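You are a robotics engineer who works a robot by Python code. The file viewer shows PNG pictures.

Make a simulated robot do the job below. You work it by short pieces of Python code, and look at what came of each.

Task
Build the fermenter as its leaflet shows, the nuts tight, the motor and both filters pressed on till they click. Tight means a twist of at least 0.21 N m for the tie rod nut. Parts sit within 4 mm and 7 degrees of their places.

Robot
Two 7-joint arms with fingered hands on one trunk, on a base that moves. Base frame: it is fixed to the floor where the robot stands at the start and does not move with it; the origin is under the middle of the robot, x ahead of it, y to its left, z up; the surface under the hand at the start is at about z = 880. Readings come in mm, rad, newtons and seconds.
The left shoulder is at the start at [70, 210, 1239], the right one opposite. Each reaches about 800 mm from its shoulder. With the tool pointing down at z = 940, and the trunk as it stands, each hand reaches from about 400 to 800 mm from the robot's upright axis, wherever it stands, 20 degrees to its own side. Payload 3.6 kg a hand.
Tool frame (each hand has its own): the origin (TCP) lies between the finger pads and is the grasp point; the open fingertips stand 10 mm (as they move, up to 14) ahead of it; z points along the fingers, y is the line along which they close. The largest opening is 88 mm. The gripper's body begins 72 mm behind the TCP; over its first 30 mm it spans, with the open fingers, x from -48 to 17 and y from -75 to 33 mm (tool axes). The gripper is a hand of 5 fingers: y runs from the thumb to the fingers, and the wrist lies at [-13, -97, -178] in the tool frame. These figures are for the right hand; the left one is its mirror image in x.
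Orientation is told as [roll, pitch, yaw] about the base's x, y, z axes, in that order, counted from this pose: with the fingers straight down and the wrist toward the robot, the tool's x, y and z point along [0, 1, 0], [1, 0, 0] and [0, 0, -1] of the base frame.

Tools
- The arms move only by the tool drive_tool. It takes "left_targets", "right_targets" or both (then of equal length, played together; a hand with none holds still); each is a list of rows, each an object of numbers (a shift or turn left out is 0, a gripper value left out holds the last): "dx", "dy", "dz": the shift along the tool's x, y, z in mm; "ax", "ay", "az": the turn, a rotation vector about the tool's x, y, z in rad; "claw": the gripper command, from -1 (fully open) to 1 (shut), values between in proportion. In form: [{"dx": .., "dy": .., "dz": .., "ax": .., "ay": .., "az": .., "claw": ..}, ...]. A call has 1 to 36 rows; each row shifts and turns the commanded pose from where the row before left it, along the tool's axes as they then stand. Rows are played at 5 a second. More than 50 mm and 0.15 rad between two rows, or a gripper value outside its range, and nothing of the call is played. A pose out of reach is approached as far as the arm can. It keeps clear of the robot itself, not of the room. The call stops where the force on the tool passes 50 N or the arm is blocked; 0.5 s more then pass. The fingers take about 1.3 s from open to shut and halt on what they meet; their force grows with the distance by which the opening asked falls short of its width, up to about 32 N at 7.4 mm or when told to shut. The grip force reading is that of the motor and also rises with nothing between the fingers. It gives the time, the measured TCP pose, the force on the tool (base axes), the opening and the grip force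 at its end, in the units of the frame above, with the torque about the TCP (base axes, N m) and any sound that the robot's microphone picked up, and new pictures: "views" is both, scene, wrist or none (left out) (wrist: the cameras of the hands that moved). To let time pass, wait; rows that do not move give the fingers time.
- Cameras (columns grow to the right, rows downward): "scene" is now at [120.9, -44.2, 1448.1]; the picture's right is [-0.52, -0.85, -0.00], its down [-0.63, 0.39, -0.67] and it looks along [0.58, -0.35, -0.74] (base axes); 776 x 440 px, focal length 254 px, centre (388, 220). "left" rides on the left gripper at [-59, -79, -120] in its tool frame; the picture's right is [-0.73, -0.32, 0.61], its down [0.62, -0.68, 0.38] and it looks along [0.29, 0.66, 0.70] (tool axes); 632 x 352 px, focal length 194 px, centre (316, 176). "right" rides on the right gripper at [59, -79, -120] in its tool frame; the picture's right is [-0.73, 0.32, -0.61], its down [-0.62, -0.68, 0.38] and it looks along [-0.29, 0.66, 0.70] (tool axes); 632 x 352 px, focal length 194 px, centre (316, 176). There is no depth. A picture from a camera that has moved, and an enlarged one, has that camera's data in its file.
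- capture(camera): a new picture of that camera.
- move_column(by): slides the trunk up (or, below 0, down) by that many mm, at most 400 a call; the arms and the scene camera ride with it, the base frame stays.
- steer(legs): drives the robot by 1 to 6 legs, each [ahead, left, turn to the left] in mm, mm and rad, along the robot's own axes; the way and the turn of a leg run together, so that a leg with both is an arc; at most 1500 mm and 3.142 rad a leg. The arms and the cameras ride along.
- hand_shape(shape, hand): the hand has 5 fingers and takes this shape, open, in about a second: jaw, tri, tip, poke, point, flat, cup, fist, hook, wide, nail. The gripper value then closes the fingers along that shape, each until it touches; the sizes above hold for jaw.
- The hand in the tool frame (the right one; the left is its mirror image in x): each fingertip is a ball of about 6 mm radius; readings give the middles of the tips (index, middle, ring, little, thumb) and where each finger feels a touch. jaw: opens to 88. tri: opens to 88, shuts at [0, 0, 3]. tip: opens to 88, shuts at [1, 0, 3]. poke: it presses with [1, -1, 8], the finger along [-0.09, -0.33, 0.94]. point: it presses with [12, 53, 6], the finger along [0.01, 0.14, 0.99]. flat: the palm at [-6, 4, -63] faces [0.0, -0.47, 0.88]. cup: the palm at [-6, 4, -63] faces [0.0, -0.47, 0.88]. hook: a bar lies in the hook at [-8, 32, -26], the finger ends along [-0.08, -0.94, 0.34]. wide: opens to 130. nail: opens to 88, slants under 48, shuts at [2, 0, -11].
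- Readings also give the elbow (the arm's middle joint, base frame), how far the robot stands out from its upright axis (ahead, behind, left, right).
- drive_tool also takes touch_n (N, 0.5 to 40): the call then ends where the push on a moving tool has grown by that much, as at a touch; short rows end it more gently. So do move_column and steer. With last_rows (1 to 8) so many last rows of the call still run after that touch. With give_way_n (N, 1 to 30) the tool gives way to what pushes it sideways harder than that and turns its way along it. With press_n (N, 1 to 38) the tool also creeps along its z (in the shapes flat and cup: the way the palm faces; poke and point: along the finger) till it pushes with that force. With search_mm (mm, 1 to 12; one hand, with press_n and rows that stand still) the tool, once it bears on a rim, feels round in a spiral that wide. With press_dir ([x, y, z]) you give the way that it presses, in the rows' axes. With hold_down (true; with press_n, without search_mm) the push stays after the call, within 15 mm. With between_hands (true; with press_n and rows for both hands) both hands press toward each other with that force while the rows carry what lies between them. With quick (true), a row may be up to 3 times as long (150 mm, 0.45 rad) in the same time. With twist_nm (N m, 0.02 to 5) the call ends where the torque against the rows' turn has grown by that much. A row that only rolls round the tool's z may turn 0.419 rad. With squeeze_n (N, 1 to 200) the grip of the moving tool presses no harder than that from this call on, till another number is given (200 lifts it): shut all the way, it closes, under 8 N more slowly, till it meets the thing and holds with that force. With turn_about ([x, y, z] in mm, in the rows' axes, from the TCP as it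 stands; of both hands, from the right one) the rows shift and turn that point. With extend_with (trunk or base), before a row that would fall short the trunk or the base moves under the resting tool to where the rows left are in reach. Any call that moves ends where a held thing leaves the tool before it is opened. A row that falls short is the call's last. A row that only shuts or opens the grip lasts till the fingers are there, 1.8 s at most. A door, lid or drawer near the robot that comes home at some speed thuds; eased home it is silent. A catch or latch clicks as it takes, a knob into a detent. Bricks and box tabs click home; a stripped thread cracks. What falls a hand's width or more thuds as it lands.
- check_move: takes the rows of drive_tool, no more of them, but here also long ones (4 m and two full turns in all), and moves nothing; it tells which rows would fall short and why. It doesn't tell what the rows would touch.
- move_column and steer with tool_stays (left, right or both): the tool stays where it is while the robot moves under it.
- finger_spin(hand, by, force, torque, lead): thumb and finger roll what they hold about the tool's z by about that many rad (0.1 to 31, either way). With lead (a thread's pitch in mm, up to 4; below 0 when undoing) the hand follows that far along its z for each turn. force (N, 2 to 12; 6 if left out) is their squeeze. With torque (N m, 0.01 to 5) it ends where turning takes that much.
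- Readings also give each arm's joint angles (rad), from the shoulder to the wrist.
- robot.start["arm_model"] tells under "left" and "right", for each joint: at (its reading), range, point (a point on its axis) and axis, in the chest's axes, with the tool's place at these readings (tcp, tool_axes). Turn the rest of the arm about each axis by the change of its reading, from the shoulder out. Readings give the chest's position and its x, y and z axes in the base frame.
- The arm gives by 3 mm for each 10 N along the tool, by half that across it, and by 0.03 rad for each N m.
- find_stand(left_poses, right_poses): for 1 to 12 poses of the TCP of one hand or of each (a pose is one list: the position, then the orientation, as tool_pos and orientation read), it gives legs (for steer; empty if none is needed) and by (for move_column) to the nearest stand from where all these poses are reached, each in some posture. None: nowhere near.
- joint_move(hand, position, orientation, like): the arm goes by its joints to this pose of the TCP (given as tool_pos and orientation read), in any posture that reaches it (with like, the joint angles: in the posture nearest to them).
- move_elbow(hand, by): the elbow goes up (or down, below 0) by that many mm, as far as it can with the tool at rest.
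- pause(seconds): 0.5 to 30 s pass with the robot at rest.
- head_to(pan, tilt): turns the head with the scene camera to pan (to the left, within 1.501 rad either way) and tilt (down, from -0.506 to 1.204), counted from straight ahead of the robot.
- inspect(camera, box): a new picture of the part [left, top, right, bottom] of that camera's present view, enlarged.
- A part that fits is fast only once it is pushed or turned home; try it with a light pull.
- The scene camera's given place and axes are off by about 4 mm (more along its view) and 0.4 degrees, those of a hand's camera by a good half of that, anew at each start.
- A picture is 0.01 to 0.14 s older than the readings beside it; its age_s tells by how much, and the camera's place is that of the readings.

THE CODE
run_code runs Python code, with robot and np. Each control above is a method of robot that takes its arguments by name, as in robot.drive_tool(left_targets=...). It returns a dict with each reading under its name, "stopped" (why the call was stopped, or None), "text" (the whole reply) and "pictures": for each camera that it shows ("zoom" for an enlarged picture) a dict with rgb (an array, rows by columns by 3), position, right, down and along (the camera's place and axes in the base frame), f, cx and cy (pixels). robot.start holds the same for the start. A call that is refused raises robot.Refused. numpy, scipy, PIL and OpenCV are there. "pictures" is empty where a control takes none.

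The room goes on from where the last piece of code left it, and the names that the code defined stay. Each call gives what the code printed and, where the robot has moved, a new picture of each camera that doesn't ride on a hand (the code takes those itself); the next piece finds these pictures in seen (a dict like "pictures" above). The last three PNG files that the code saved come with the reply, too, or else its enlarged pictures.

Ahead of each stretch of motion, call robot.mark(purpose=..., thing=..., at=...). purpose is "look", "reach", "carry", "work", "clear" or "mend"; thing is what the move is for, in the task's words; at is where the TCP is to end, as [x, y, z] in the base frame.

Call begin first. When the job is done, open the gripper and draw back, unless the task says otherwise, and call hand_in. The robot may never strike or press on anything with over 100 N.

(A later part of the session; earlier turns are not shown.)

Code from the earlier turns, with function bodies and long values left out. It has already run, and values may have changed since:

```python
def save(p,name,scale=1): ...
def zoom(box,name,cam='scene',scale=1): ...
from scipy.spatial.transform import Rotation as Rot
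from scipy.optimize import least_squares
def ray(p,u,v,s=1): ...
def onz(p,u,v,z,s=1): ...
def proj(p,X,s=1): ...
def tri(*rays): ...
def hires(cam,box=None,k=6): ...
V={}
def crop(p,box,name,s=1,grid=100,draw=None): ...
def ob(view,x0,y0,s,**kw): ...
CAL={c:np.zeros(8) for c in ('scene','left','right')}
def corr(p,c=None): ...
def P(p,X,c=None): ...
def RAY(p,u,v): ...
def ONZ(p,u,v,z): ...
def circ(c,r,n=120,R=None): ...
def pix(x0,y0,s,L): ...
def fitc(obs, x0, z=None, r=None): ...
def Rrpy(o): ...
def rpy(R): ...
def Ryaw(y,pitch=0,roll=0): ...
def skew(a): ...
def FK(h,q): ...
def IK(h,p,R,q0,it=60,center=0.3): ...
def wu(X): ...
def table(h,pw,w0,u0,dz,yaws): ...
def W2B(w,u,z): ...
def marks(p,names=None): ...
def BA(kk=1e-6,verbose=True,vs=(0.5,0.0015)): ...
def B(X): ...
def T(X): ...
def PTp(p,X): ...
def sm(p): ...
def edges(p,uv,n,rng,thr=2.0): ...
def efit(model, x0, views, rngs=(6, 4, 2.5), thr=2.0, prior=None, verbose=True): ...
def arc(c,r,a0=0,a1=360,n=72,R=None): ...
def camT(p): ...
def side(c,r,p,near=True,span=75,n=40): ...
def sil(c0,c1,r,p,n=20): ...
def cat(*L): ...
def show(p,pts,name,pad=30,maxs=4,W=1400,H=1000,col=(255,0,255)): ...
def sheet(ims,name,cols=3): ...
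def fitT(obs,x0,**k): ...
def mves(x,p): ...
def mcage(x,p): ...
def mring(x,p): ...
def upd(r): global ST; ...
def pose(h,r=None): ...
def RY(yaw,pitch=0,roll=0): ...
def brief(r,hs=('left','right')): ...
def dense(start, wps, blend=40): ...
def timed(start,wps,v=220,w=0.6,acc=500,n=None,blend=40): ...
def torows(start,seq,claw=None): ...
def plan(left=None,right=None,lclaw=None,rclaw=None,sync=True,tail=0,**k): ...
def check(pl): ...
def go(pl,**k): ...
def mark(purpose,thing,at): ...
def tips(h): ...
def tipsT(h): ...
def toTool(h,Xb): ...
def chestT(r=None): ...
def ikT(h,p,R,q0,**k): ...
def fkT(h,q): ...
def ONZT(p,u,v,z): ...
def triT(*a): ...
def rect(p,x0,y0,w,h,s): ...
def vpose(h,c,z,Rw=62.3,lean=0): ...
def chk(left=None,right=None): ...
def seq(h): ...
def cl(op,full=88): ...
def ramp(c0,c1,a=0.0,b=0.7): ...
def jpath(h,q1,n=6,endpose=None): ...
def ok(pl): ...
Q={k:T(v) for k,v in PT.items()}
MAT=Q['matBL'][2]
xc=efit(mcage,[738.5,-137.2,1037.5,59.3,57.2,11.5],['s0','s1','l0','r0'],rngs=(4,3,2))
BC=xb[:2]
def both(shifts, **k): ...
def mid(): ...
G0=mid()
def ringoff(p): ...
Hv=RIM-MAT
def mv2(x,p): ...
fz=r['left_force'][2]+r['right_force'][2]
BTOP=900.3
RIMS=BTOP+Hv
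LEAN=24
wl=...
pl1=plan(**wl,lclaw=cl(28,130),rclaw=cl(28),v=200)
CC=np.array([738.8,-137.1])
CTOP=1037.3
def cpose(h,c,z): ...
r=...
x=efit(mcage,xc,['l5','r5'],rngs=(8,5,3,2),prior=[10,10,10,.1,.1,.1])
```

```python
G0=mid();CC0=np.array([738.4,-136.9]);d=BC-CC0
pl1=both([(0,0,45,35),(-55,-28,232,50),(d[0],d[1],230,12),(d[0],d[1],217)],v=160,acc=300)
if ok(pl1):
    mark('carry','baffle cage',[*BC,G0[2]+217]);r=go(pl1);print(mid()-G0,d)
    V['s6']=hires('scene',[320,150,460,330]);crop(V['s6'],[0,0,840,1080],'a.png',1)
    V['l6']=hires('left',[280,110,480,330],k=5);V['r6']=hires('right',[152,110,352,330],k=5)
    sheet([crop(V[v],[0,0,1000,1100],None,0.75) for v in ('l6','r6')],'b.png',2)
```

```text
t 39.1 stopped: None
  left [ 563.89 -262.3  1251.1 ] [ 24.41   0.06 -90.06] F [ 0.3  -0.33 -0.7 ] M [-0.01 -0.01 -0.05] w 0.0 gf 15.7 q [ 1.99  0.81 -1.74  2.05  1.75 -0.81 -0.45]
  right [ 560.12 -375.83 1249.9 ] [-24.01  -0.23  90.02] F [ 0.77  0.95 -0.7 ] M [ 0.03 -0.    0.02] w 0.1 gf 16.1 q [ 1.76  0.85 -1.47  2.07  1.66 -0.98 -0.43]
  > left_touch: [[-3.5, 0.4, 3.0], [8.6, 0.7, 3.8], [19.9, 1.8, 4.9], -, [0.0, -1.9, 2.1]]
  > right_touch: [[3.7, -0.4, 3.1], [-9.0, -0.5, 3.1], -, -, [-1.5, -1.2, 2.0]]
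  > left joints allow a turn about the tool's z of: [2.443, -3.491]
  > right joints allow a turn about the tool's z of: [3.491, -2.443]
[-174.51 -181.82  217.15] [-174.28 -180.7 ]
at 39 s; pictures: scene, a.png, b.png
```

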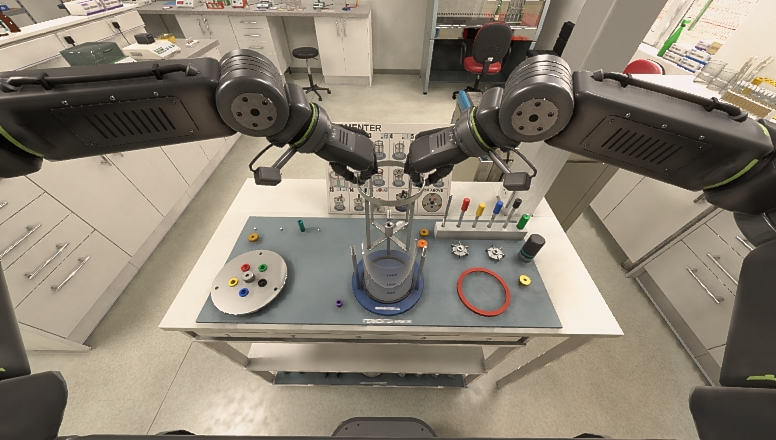

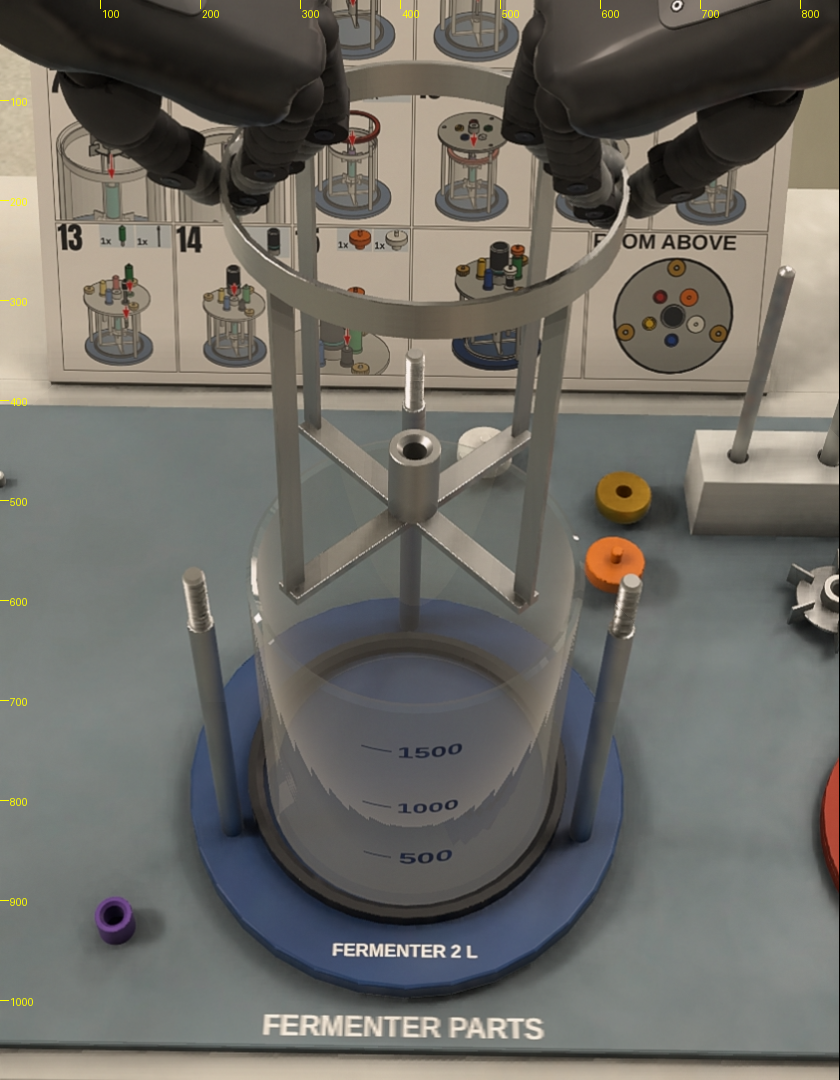

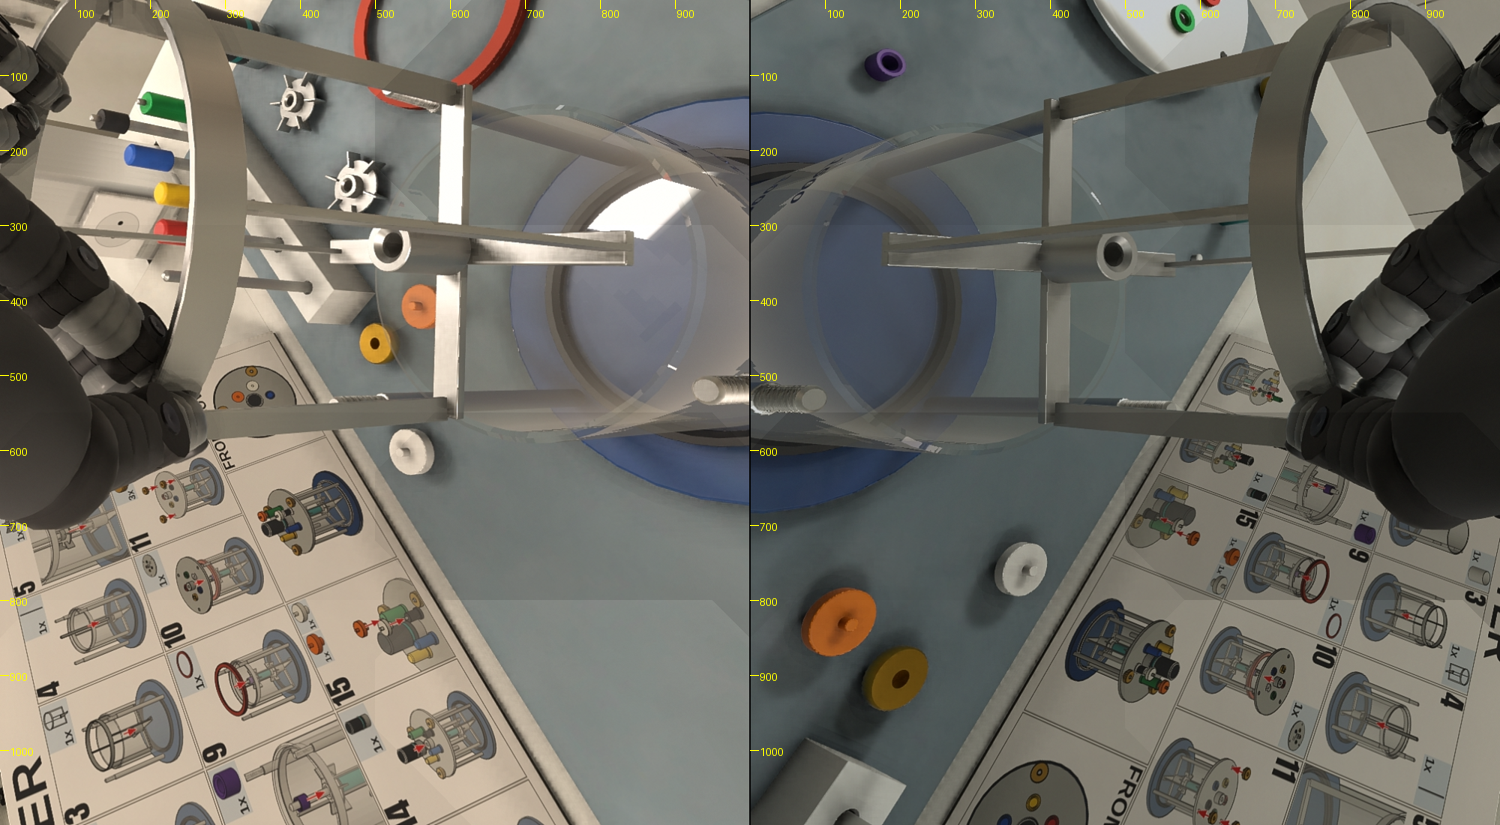

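```python
ob('l6',0,0,0.75,white=(399,450),orange=(410,305),nutM=(374,343),rodA=(705,390),imp1=(347,185),imp2=(288,100),tG=(141,102),shaft=(164,277))
ob('r6',-1000,0,0.75,white=(1033,572),orange=(853,625),nutM=(901,679),rodC=(812,399),purple=(888,64),pG=(1184,18))
ob('s6',0,0,1,rodA=(194,574),rodB=(415,354),rodC=(631,581),nutM=(624,491),orange=(617,551),purple=(115,912),shaft=(787,269))
C,X=BA();CAL.update(C);PT=X;Qo=Q;Q={k:T(v) for k,v in PT.items()}
for k in ('matBL','rodA','rodB','rodC'): print(k,Q[k],Q[k]-Qo[k])
so,e=triT(('s6',415,446),('l6',386/.75,246/.75),('r6',(1117-750)/.75,255/.75));print('socket',so,e)
E=[triT(('s6',290,594),('l6',631/.75,248/.75),('r6',(1057-750)/.75,101/.75)),triT(('s6',527,602),('l6',457/.75,88/.75),('r6',(886-750)/.75,249/.75)),triT(('s6',527,433),('l6',333/.75,251/.75),('r6',(1054-750)/.75,421/.75)),triT(('s6',305,426),('l6',448/.75,417/.75),('r6',(1173-750)/.75,265/.75))]
cb=np.mean([a for a,_ in E],0)
for a,e in E: print(a,e,np.degrees(np.arctan2(*(a-cb)[[1,0]])),np.hypot(*(a-cb)[:2]))
print('foot',cb)
def mcage2(x,p):
    R=Rot.from_rotvec([x[3],x[4],0]).as_matrix();c=x[:3];d=camT(p)-c;a=np.degrees(np.arctan2(d[1],d[0]));lo=c-R@[0,0,11.5]
    return cat(arc(c,59.45,a-70,a+70,40,R),arc(c,57.3,a-60,a+60,40,R),arc(lo,59.45,a-70,a+70,40,R),arc(lo,57.3,a+140,a+220,20,R),arc(c,59.45,a+140,a+220,20,R))
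xk=efit(mcage2,[*BC,1254.5,0,0],['s6','l6','r6'],rngs=(14,8,4,2),prior=[10,10,10,.1,.1]);print(np.degrees(xk[3:]))
def mrim(x,p): return cat(arc([x[0],x[1],x[2]],64.25),arc([x[0],x[1],x[2]],61.1),side(np.array([x[0],x[1],BTOP]),64.25,p,True,60),sil([x[0],x[1],BTOP+15],[x[0],x[1],x[2]-5],64.25,p))
xr=efit(mrim,[*BC,RIMS],['s6','l6','r6'],rngs=(4,3,2),thr=0.6)
sheet([show(V[v],np.vstack([mcage2(xk,V[v])[0],mrim(xr,V[v])[0]]),None,W=760,H=700) for v in ['s6','l6','r6']],'a.png',2)
```

```text
rms 0.5866618880331069 cost 130.49851318298477
scene [-0.56  1.78 -8.54] [ 0.75  0.29 -0.59] [ 0. -0.]
left [ 1.22 -0.53  4.6 ] [0.08 0.05 0.24] [-0. -0.]
right [ 1.71 -2.12  1.32] [ 0.19  0.06 -0.06] [0. 0.]
l0 [ 0.1   0.22 -0.42] [ 0.04  0.02 -0.07]
l1 [-0.57  0.03 -0.01] [-0.02  0.03 -0.03]
l2 [-0.01  0.14 -0.13] [-0.01  0.05 -0.01]
l6 [-0.51 -0.6   0.27] [-0.05 -0.04  0.05]
r0 [ 0.63  0.12 -0.72] [-0.06  0.05  0.02]
r1 [0.11 0.3  0.41] [0.05 0.03 0.03]
r2 [ 0.15 -0.11  0.3 ] [ 0.06 -0.14  0.06]
r6 [ 0.15 -0.32  0.18] [ 0.1   0.08 -0.06]
s0 [-0.34  0.11 -0.25] [-0.02 -0.02  0.01]
s1 [ 0.25  0.09 -0.02] [-0.04 -0.01 -0.  ]
s6 [-0.01 -0.05  0.29] [-0.   -0.    0.01]
big ('l6', 'white') [-0.04  2.45]
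big ('l6', 'orange') [2.18 0.46]
big ('l6', 'tG') [-3.93 -0.43]
big ('r6', 'purple') [ 2.23 -0.76]
big ('s0', 'motor') [ 2.13 -0.21]
matBL [804.14 163.41 885.8 ] [ 0.27 -0.08 -0.49]
rodA [ 535.83 -239.31 1093.05] [ 0.28  0.18 -0.47]
rodB [ 647.21 -317.19 1093.23] [ 0.22  0.16 -0.46]
rodC [ 536.05 -395.39 1092.86] [ 0.2   0.24 -0.52]
socket [ 559.42 -317.3  1137.49] [0.12 0.08 0.06]
[ 517.15 -274.88 1108.01] [0.61 0.37 0.34] 133.7773043899758 57.85584757638125
[ 515.56 -356.31 1107.37] [0.21 0.33 0.13] -136.38859510316612 57.48943193300104
[ 596.84 -359.22 1103.45] [0.8  0.27 0.77] -47.028519703570545 58.17358102061572
[ 599.18 -276.21 1103.66] [1.16 0.51 0.9 ] 43.92029958833767 58.30751530133952
foot [ 557.18 -316.65 1105.62]
  n 211 inl 0.79 med 0.62 [ 563.65 -317.   1253.78    0.01    0.06]
[0.76 3.17]
  n 411 inl 0.83 med 0.58 [ 564.23 -317.61 1061.56]
at 39 s; pictures: a.png
```

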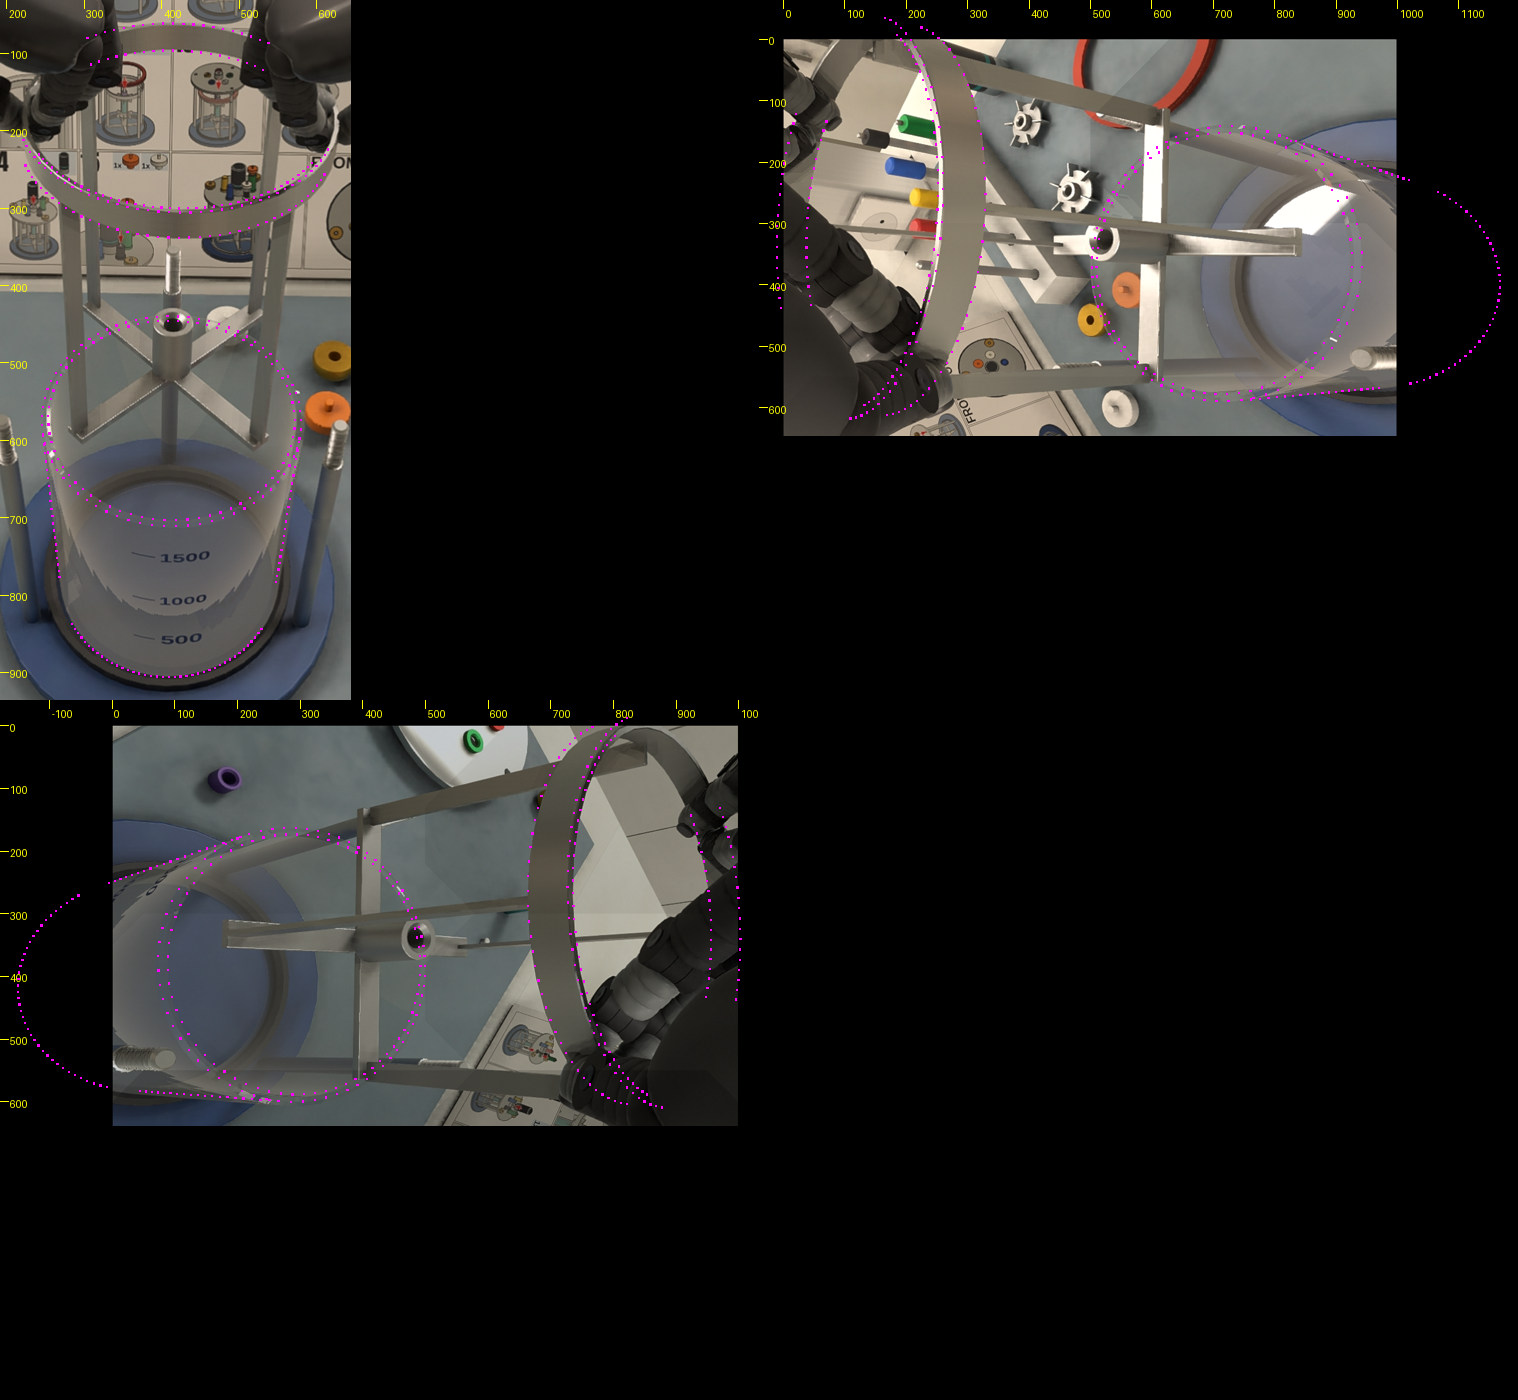

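```python
def rigid(hs,c0,wps,**k):
    # wps: (new place of point c0, rotation of the load about it or None)
    s=timed((np.array(c0,float),np.eye(3)),wps,**k)
    return {h+'_targets':torows(pose(h),[(c+R@(pose(h)[0]-c0),R@pose(h)[1]) for c,R in s]) for h in hs}
def rotv(x,y,z): return Rot.from_rotvec(np.radians([x,y,z])).as_matrix()
BC=np.array([564.3,-317.4])
top=np.array([563.65,-317.0,1253.8])
pl1=rigid(('left','right'),top,[(np.array([*BC,1253.8-35]),rotv(-0.1,-2.5,1.0))],v=60,acc=200)
if ok(pl1):
    mark('carry','baffle cage',[*BC,1215]);r=go(pl1)
    V['s7']=hires('scene',[320,150,460,330])
    V['l7']=hires('left',[280,110,480,260],k=5);V['r7']=hires('right',[152,110,352,260],k=5)
    crop(V['s7'],[150,300,700,800],'a.png',2)
    crop(V['l7'],[400,50,1000,650],'b.png',1.6);crop(V['r7'],[0,50,600,650],'c.png',1.6)
```

```text
t 40.7 stopped: None
  left [ 562.92 -261.85 1216.4 ] [ 26.81  -0.06 -89.09] F [-0.04 -1.68 -1.8 ] M [-0.02 -0.02 -0.03] w 0.0 gf 15.9 q [ 1.94  0.82 -1.8   2.12  1.56 -0.74 -0.34]
  right [ 562.36 -376.02 1214.9 ] [-26.41   0.11  90.59] F [-0.15  1.62 -1.1 ] M [0.01 0.03 0.03] w 0.1 gf 16.3 q [ 1.7   0.87 -1.51  2.12  1.52 -0.91 -0.42]
  > left_touch: [[-3.7, -0.1, 4.4], [8.7, 1.5, 3.9], -, -, [0.3, -1.1, 2.4]]
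  > right_touch: [[4.2, 0.3, 3.1], [-10.1, 0.8, 2.9], -, -, [-0.6, -2.1, 2.2]]
  > left joints allow a turn about the tool's z of: [2.793, -1.222]
  > right joints allow a turn about the tool's z of: [1.222, -2.793]
at 41 s; pictures: scene, a.png, b.png, c.png
```

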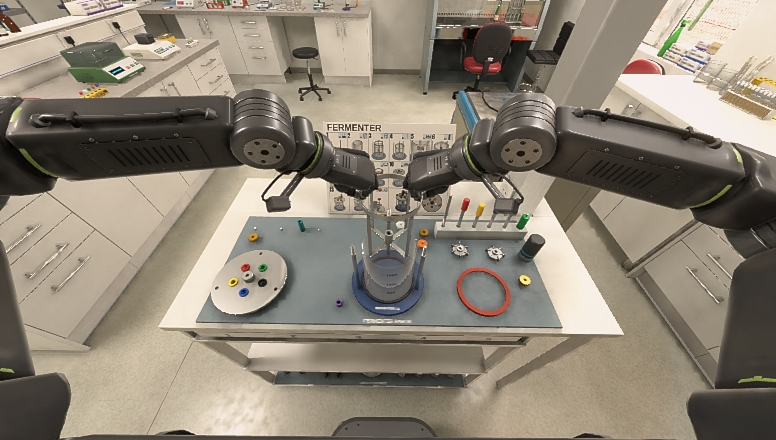

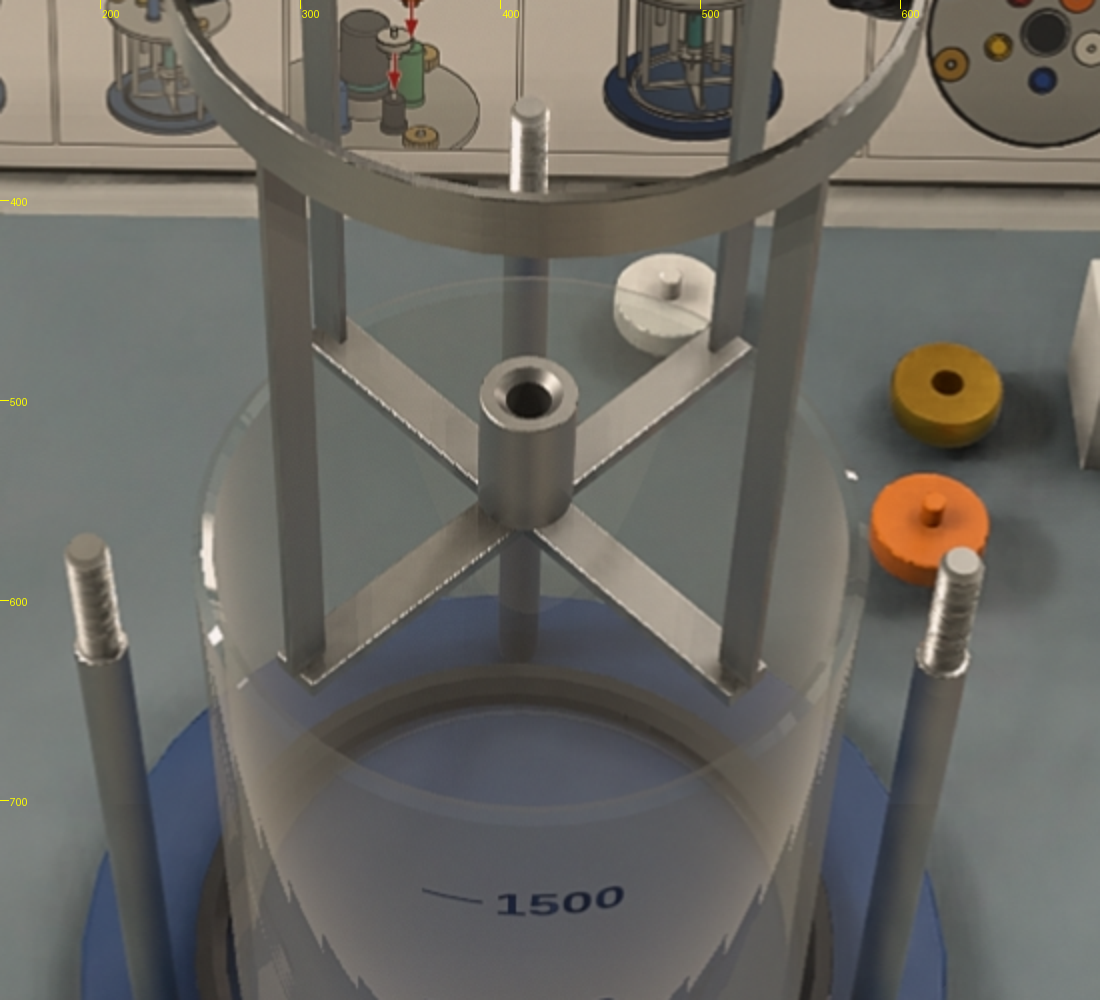

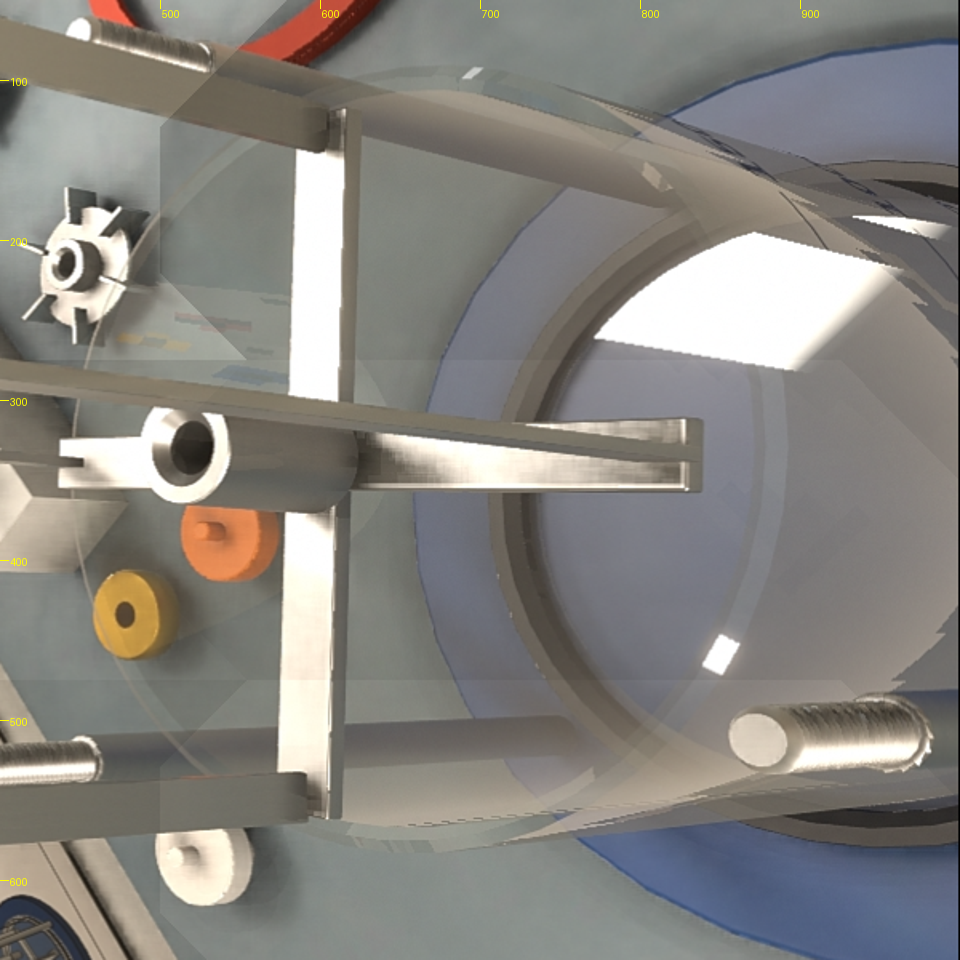

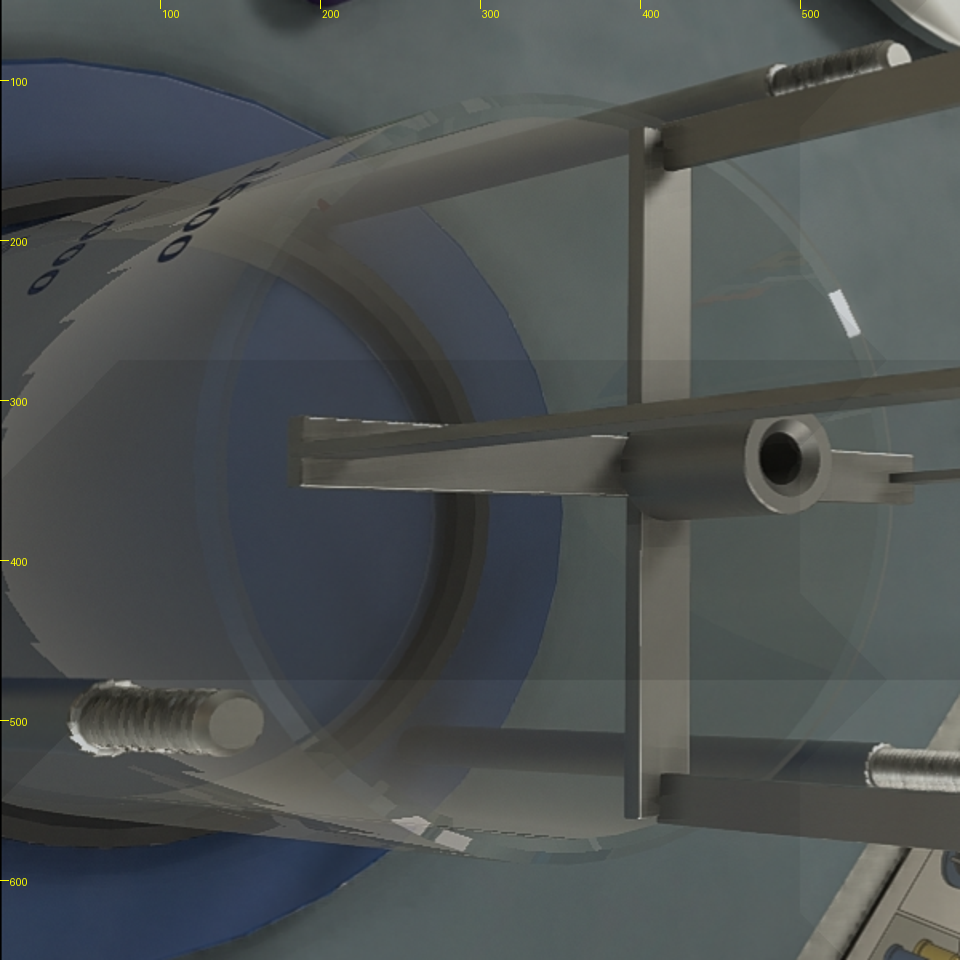

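```python
def fixview(p,obs,s=(0.7,0.002),x0=0,y0=0,sc=1):
    p=V[p] if isinstance(p,str) else p
    Xs=np.array([Q[k] for k in obs]);uv=np.array(list(obs.values()))/sc+[x0,y0];sv=np.array([s[0]]*3+[s[1]]*3)
    def f(x):
        p['ex']=x*sv;return np.r_[(PTp(p,Xs)-uv).ravel()/1.0,x]
    r0=f(np.zeros(6))[:-6];s_=least_squares(f,np.zeros(6),loss='soft_l1');r=f(s_.x)[:-6]
    print('fix',p['cam'],'before %.1f after %.1f'%(np.abs(r0).max(),np.abs(r).max()),p['ex'][:3],np.degrees(p['ex'][3:]))
fixview('s7',dict(rodA=(87,549),rodB=(530,108),rodC=(962,563),nutM=(947,382),orange=(934,502)),x0=150,y0=300,sc=2)
fixview('l7',dict(rodA=(758,738),rodC=(79,30),nutM=(124,614),orange=(201,529),white=(174,855),imp1=(64,263)),x0=400,y0=50,sc=1.6)
fixview('r7',dict(rodC=(236,722),rodA=(899,56)),x0=0,y0=50,sc=1.6)
def tri3(s,l,r): return triT(('s7',150+s[0]/2,300+s[1]/2),('l7',400+l[0]/1.6,50+l[1]/1.6),('r7',r[0]/1.6,50+r[1]/1.6))
print('socket',tri3((529,393),(184,454),(788,463)))
E=[tri3((296,671),(686,455),(666,128)),tri3((748,680),(322,110),(302,452)),tri3((741,342),(60,462),(664,818)),tri3((329,332),(302,818),(913,479))]
cb=np.mean([a for a,_ in E],0)
for a,e in E: print(a,e,np.degrees(np.arctan2(*(a-cb)[[1,0]])),np.hypot(*(a-cb)[:2]))
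print('foot',cb)
xk=efit(mcage2,[*BC,1219,0,0],['s7','l7','r7'],rngs=(8,4,2),prior=[10,10,10,.1,.1]);print(np.degrees(xk[3:]))
print(tipsT('left')[4],tipsT('right')[4])
```

```text
fix scene before 1.7 after 0.5 [ 0.27 -0.01  0.14] [-0.01 -0.02 -0.01]
fix left before 11.1 after 1.9 [-0.9  -0.62 -0.61] [-0.09  0.14 -0.13]
fix right before 6.9 after 0.8 [-0.4   0.68 -1.71] [-0.    0.09 -0.02]
socket (array([ 566.89, -317.65, 1100.62]), array([0.13, 0.08, 0.13]))
[ 524.41 -276.29 1072.47] [0.13 0.47 0.4 ] 134.82329354564837 58.42155757903648
[ 524.37 -358.37 1071.6 ] [0.22 0.22 0.17] -135.40081700023813 57.89171641149425
[ 606.64 -359.39 1070.42] [1.13 0.3  0.88] -45.42496167096576 58.49460849671328
[ 606.94 -276.85 1071.17] [1.45 0.86 0.71] 44.67160237076527 58.144926125425144
foot [ 565.59 -317.73 1071.41]
  n 221 inl 0.79 med 0.56 [ 564.97 -317.29 1218.89    0.01    0.  ]
[0.77 0.01]
[ 563.38 -256.24 1214.65] [ 563.44 -381.71 1213.3 ]
at 41 s; pictures: none, as the robot has not moved
```

```python
mark('carry','baffle cage',[*BC,1071])
r=go(both([(-1.0,0.2,-5,3),(-0.7,0.2,-118)],v=70,acc=70))
zt=min(tipsT('left')[4,2],tipsT('right')[4,2]);print(zt,tipsT('left')[4],tipsT('right')[4])
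if r['stopped'] is None and max(r['left_force'][2],r['right_force'][2])<1:
    r=go(both([(0,0,RIMS+8.3-zt)],v=24,acc=100),touch_n=3)
    print(tipsT('left')[4],tipsT('right')[4])
V['l8']=hires('left',[230,130,450,330],k=4);V['r8']=hires('right',[182,130,402,330],k=4)
sheet([crop(V[v],[0,0,880,800],None,0.88) for v in ('l8','r8')],'b.png',2)
V['s8']=hires('scene',[330,200,450,320]);crop(V['s8'],[0,0,774,720],'a.png',1.4)
```

```text
t 43.9 stopped: None
  left [ 563.27 -261.23 1095.9 ] [ 26.81  -0.06 -89.09] F [-0.69  0.22 -0.9 ] M [-0.02 -0.01 -0.02] w 0.0 gf 15.4 q [ 1.71  0.8  -1.93  2.12  1.13 -0.57 -0.17]
  right [ 562.15 -377.85 1096.  ] [-26.41   0.11  90.59] F [ 0.52 -0.37 -2.1 ] M [ 0.04 -0.03 -0.02] w 0.1 gf 15.9 q [ 1.48  0.87 -1.66  2.12  1.2  -0.72 -0.35]
  > left_touch: [[-3.8, 0.0, 4.2], [8.8, 1.3, 3.8], -, -, [-0.6, -2.5, 1.8]]
  > right_touch: [[3.9, -0.5, 3.2], [-10.5, -0.6, 2.9], -, -, [-1.9, -2.1, 1.8]]
  > left joints allow a turn about the tool's z of: [3.665, -1.222]
  > right joints allow a turn about the tool's z of: [1.222, -3.665]
1093.9942296753152 [ 563.72 -255.62 1094.15] [ 564.45 -384.13 1093.99]
t 45.7 stopped: None
  left [ 562.48 -261.76 1072.9 ] [ 26.81  -0.06 -89.09] F [-0.27 -2.68 -1.4 ] M [ 0.02 -0.02 -0.01] w 0.0 gf 15.9 q [ 1.64  0.79 -1.94  2.1   1.05 -0.56 -0.14]
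  right [ 563.99 -377.01 1072.4 ] [-26.41   0.06  90.59] F [ 0.62  1.84 -1.3 ] M [0.   0.03 0.01] w 0.1 gf 15.9 q [ 1.42  0.86 -1.68  2.1   1.13 -0.68 -0.35]
  > left_touch: [[-4.0, 0.4, 4.5], [9.2, 0.8, 4.2], -, -, [0.0, -1.0, 1.7]]
  > right_touch: [[4.5, -0.6, 3.2], [-9.2, 1.0, 2.7], -, -, [-2.9, -2.1, 2.0]]
  > left joints allow a turn about the tool's z of: [3.84, -1.222]
  > right joints allow a turn about the tool's z of: [1.222, -3.84]
[ 562.94 -256.16 1071.15] [ 566.29 -383.29 1070.39]
at 46 s; pictures: scene, b.png, a.png
```

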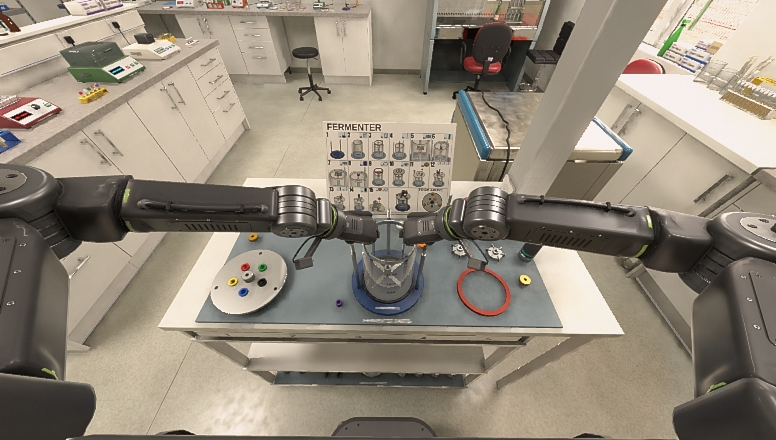

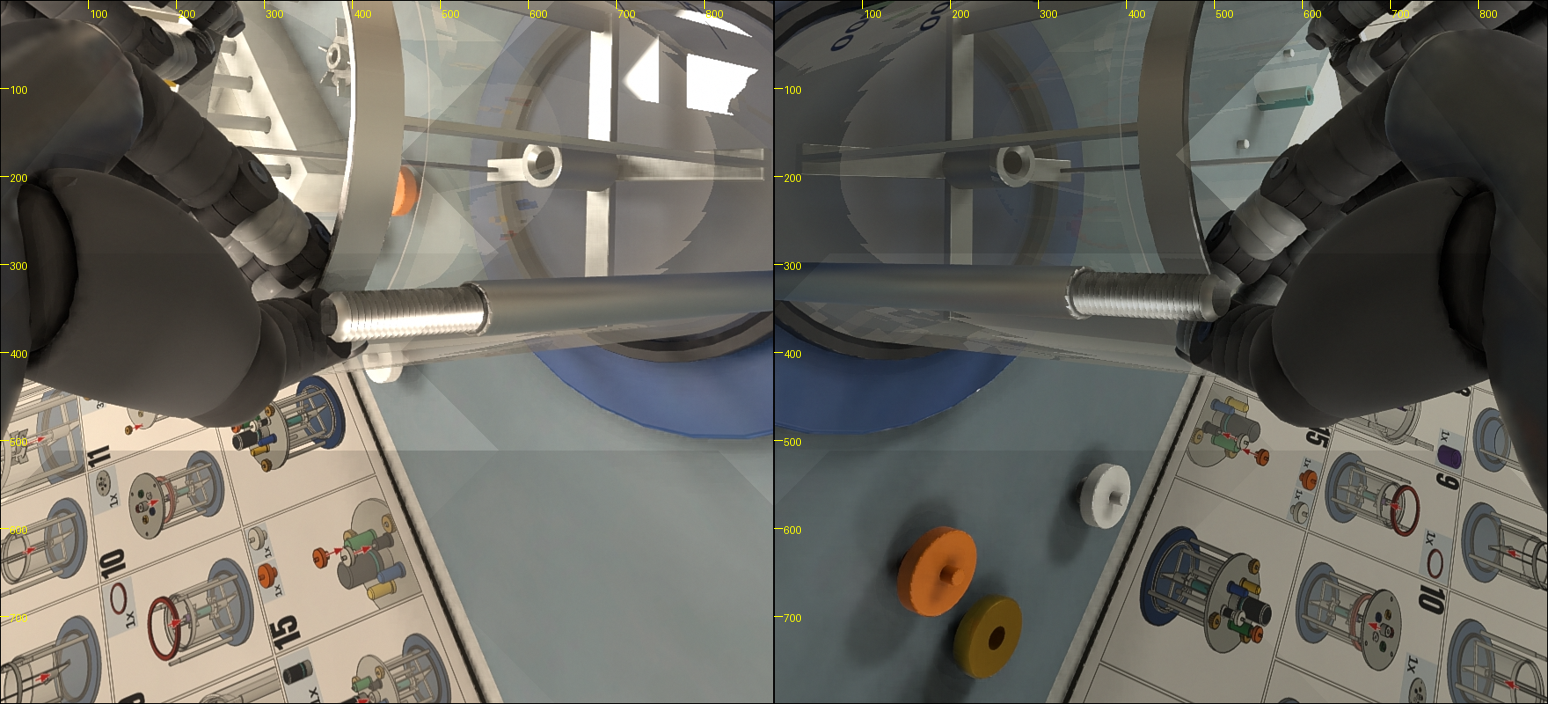

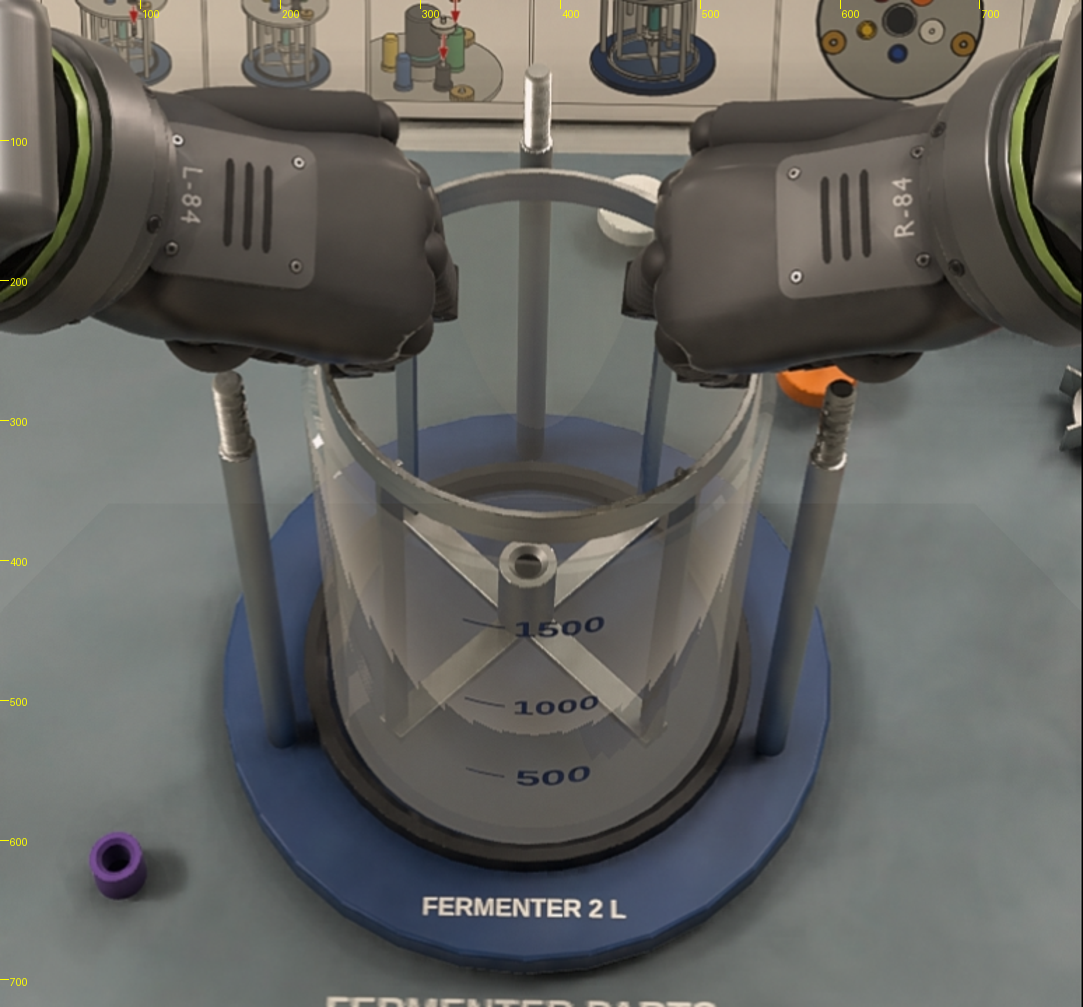

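```python
fixview('s8',dict(rodA=(228,379),rodB=(538,72),rodC=(842,387),purple=(115,856)),sc=1.4)
xk=efit(mcage2,[*BC,1076,0,0],['s8','l8','r8'],rngs=(8,4,2),prior=[10,10,10,.02,.02]);print(np.degrees(xk[3:]))
print(triT(('s8',528/1.4,560/1.4),('l8',540/.88,164/.88),('r8',(1015-774)/.88,164/.88)))
if np.hypot(*(xk[:2]-BC))<1.3:
    mark('clear','baffle cage',[*BC,1072])
    r=go(dict(left_targets=[dict(claw=cl(12,130))],right_targets=[dict(claw=cl(12))]))
    V['s8']=hires('scene',[330,200,450,320]);crop(V['s8'],[0,0,774,720],'a.png',1.4)
```

```text
fix scene before 1.5 after 1.1 [ 0.01  0.14 -0.11] [-0.03 -0.02 -0.  ]
  n 273 inl 0.89 med 0.36 [ 565.54 -319.19 1076.1     0.01    0.01]
[0.47 0.64]
(array([ 566.82, -316.63,  959.39]), array([0.48, 1.88, 1.4 ]))
at 46 s; pictures: none, as the robot has not moved
```

```python
fixview('l8',dict(rodA=(328,314),imp1=(337,57)),sc=0.88)
fixview('r8',dict(rodC=(1222,297),white=(1123,498),orange=(960,579),nutM=(997,638),teal=(1309,96)),sc=0.88,x0=-774/0.88)
for vs in (['s8'],['s8','l8'],['s8','r8'],['s8','l8','r8']):
    xk=efit(mcage2,[*BC,1076,0,0],vs,rngs=(8,4,2),prior=[10,10,10,.02,.02])
xr=efit(mrim,[*BC,RIMS],['s8'],rngs=(4,3,2),thr=0.6,prior=[5,5,.3])
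sheet([show(V[v],np.vstack([mcage2(xk,V[v])[0]]),None,W=760,H=700) for v in ['s8','l8','r8']],'a.png',2)
print(triT(('s8',528/1.4,560/1.4),('l8',540/.88,164/.88),('r8',(1015-774)/.88,164/.88)))
```

```text
fix left before 11.8 after 1.9 [-0.94  0.55 -1.6 ] [-0.24  0.08 -0.16]
fix right before 5.3 after 2.2 [-0.3  -0.37 -0.96] [ 0.06 -0.15 -0.02]
  n 152 inl 0.96 med 0.25 [ 565.21 -319.09 1076.56    0.02    0.01]
  n 205 inl 0.93 med 0.33 [ 566.13 -319.27 1075.19    0.01    0.  ]
  n 230 inl 0.94 med 0.28 [ 565.76 -319.14 1075.78    0.02    0.01]
  n 282 inl 0.91 med 0.35 [ 566.15 -319.27 1075.19    0.01    0.01]
  n 167 inl 0.86 med 0.33 [ 564.78 -317.8  1060.33]
(array([ 566.19, -317.01,  959.31]), array([0.32, 0.72, 0.82]))
at 46 s; pictures: a.png
```

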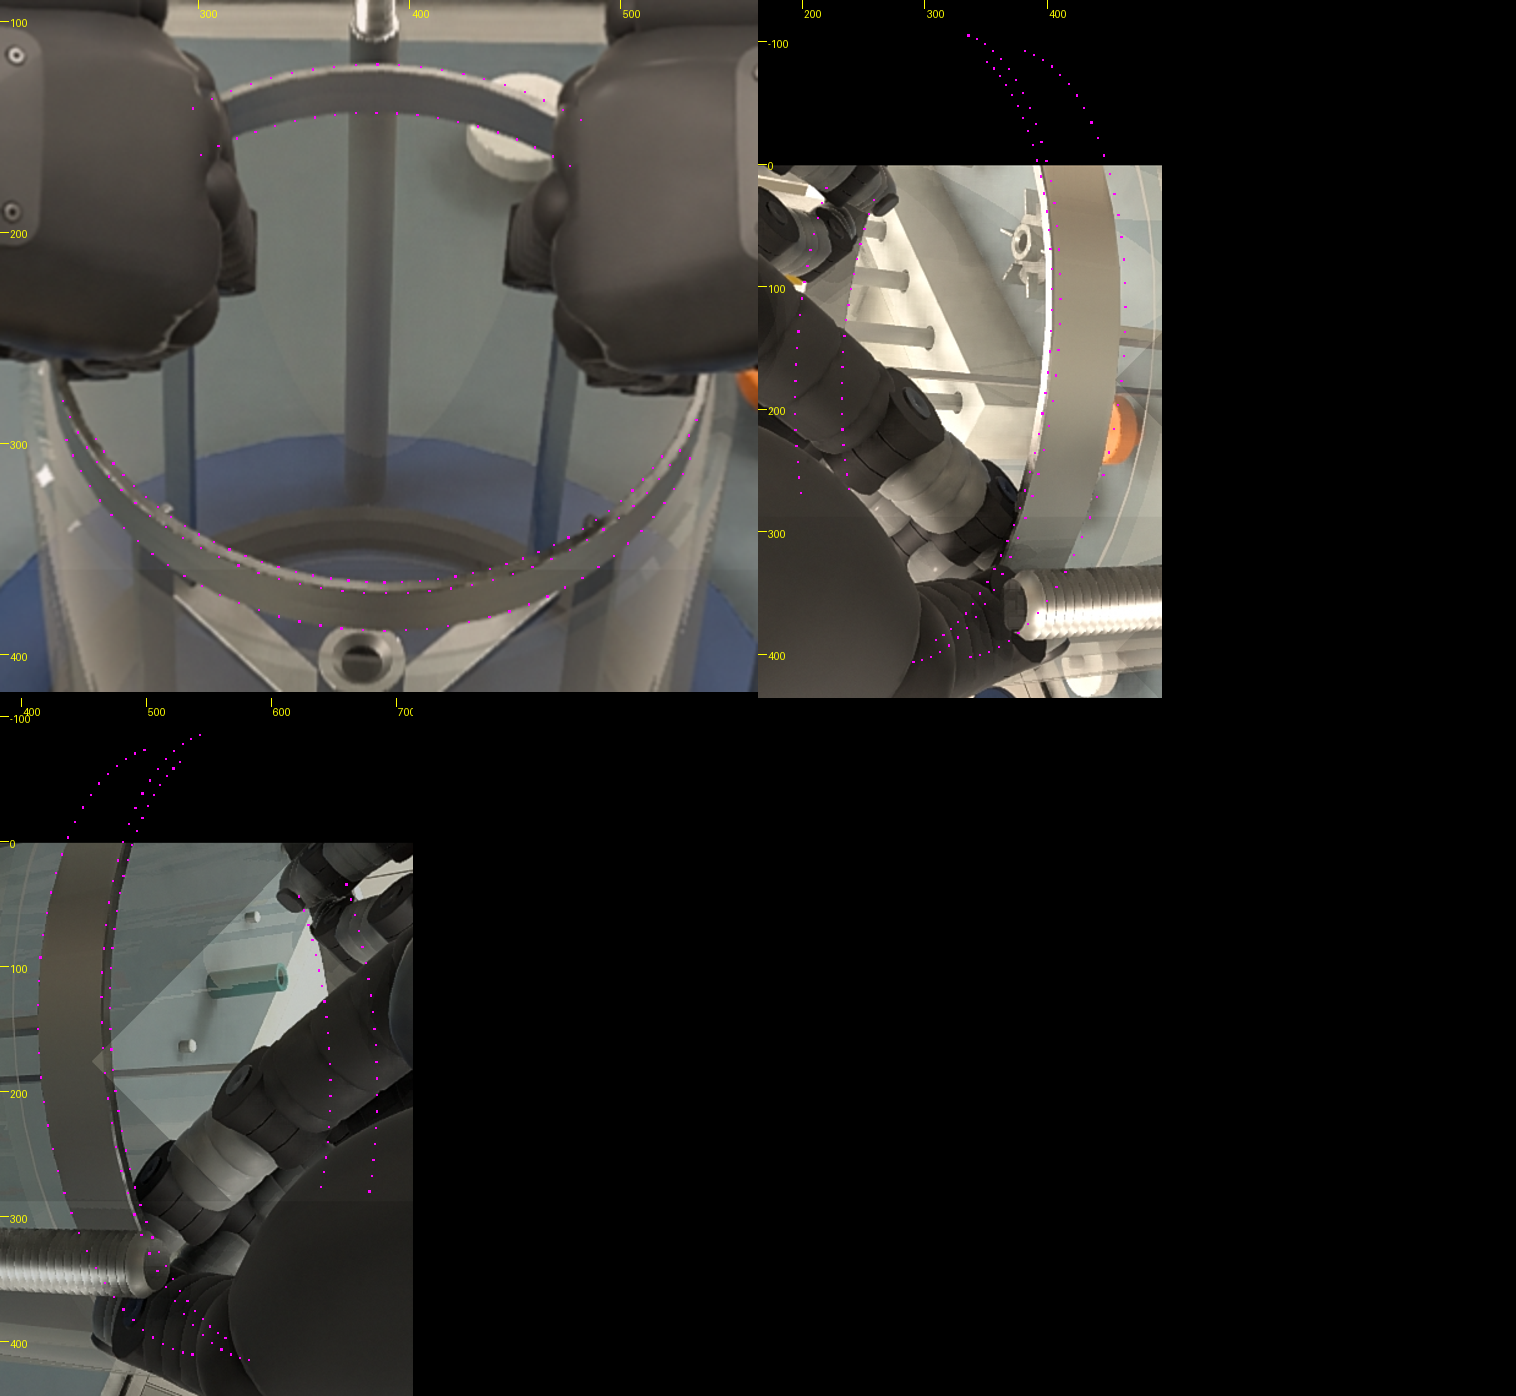

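```python
mark('carry','baffle cage',mid()+[-1.3,1.2,-1])
pl1=both([(-1.3,1.2,-1.0)],v=8,acc=100)
for h,c in (('left',cl(12,130)),('right',cl(12))): pl1[h+'_targets']+=[dict(),dict(claw=c)]
r=go(pl1)
V['s8']=hires('scene',[330,200,450,320]);crop(V['s8'],[0,0,774,720],'a.png',1.4)
```

```text
t 47.8 stopped: None
  left [ 562.43 -259.39 1071.7 ] [ 26.81  -0.06 -88.97] F [-0.04  0.51 -0.4 ] M [-0.03 -0.02  0.01] w 13.1 gf 0.2 q [ 1.64  0.8  -1.94  2.1   1.04 -0.56 -0.14]
  right [ 562.22 -375.54 1069.8 ] [-26.41   0.11  90.59] F [ 1.02 -0.64  0.5 ] M [-0.02  0.01 -0.01] w 12.7 gf 0.1 q [ 1.42  0.86 -1.68  2.1   1.12 -0.68 -0.34]
  > left_mean force: [-0.07, -0.45, -0.57]
  > right_mean force: [0.32, 0.47, -0.34]
  > left joints allow a turn about the tool's z of: [3.84, -1.222]
  > right joints allow a turn about the tool's z of: [1.222, -3.84]
at 48 s; pictures: scene, a.png
```

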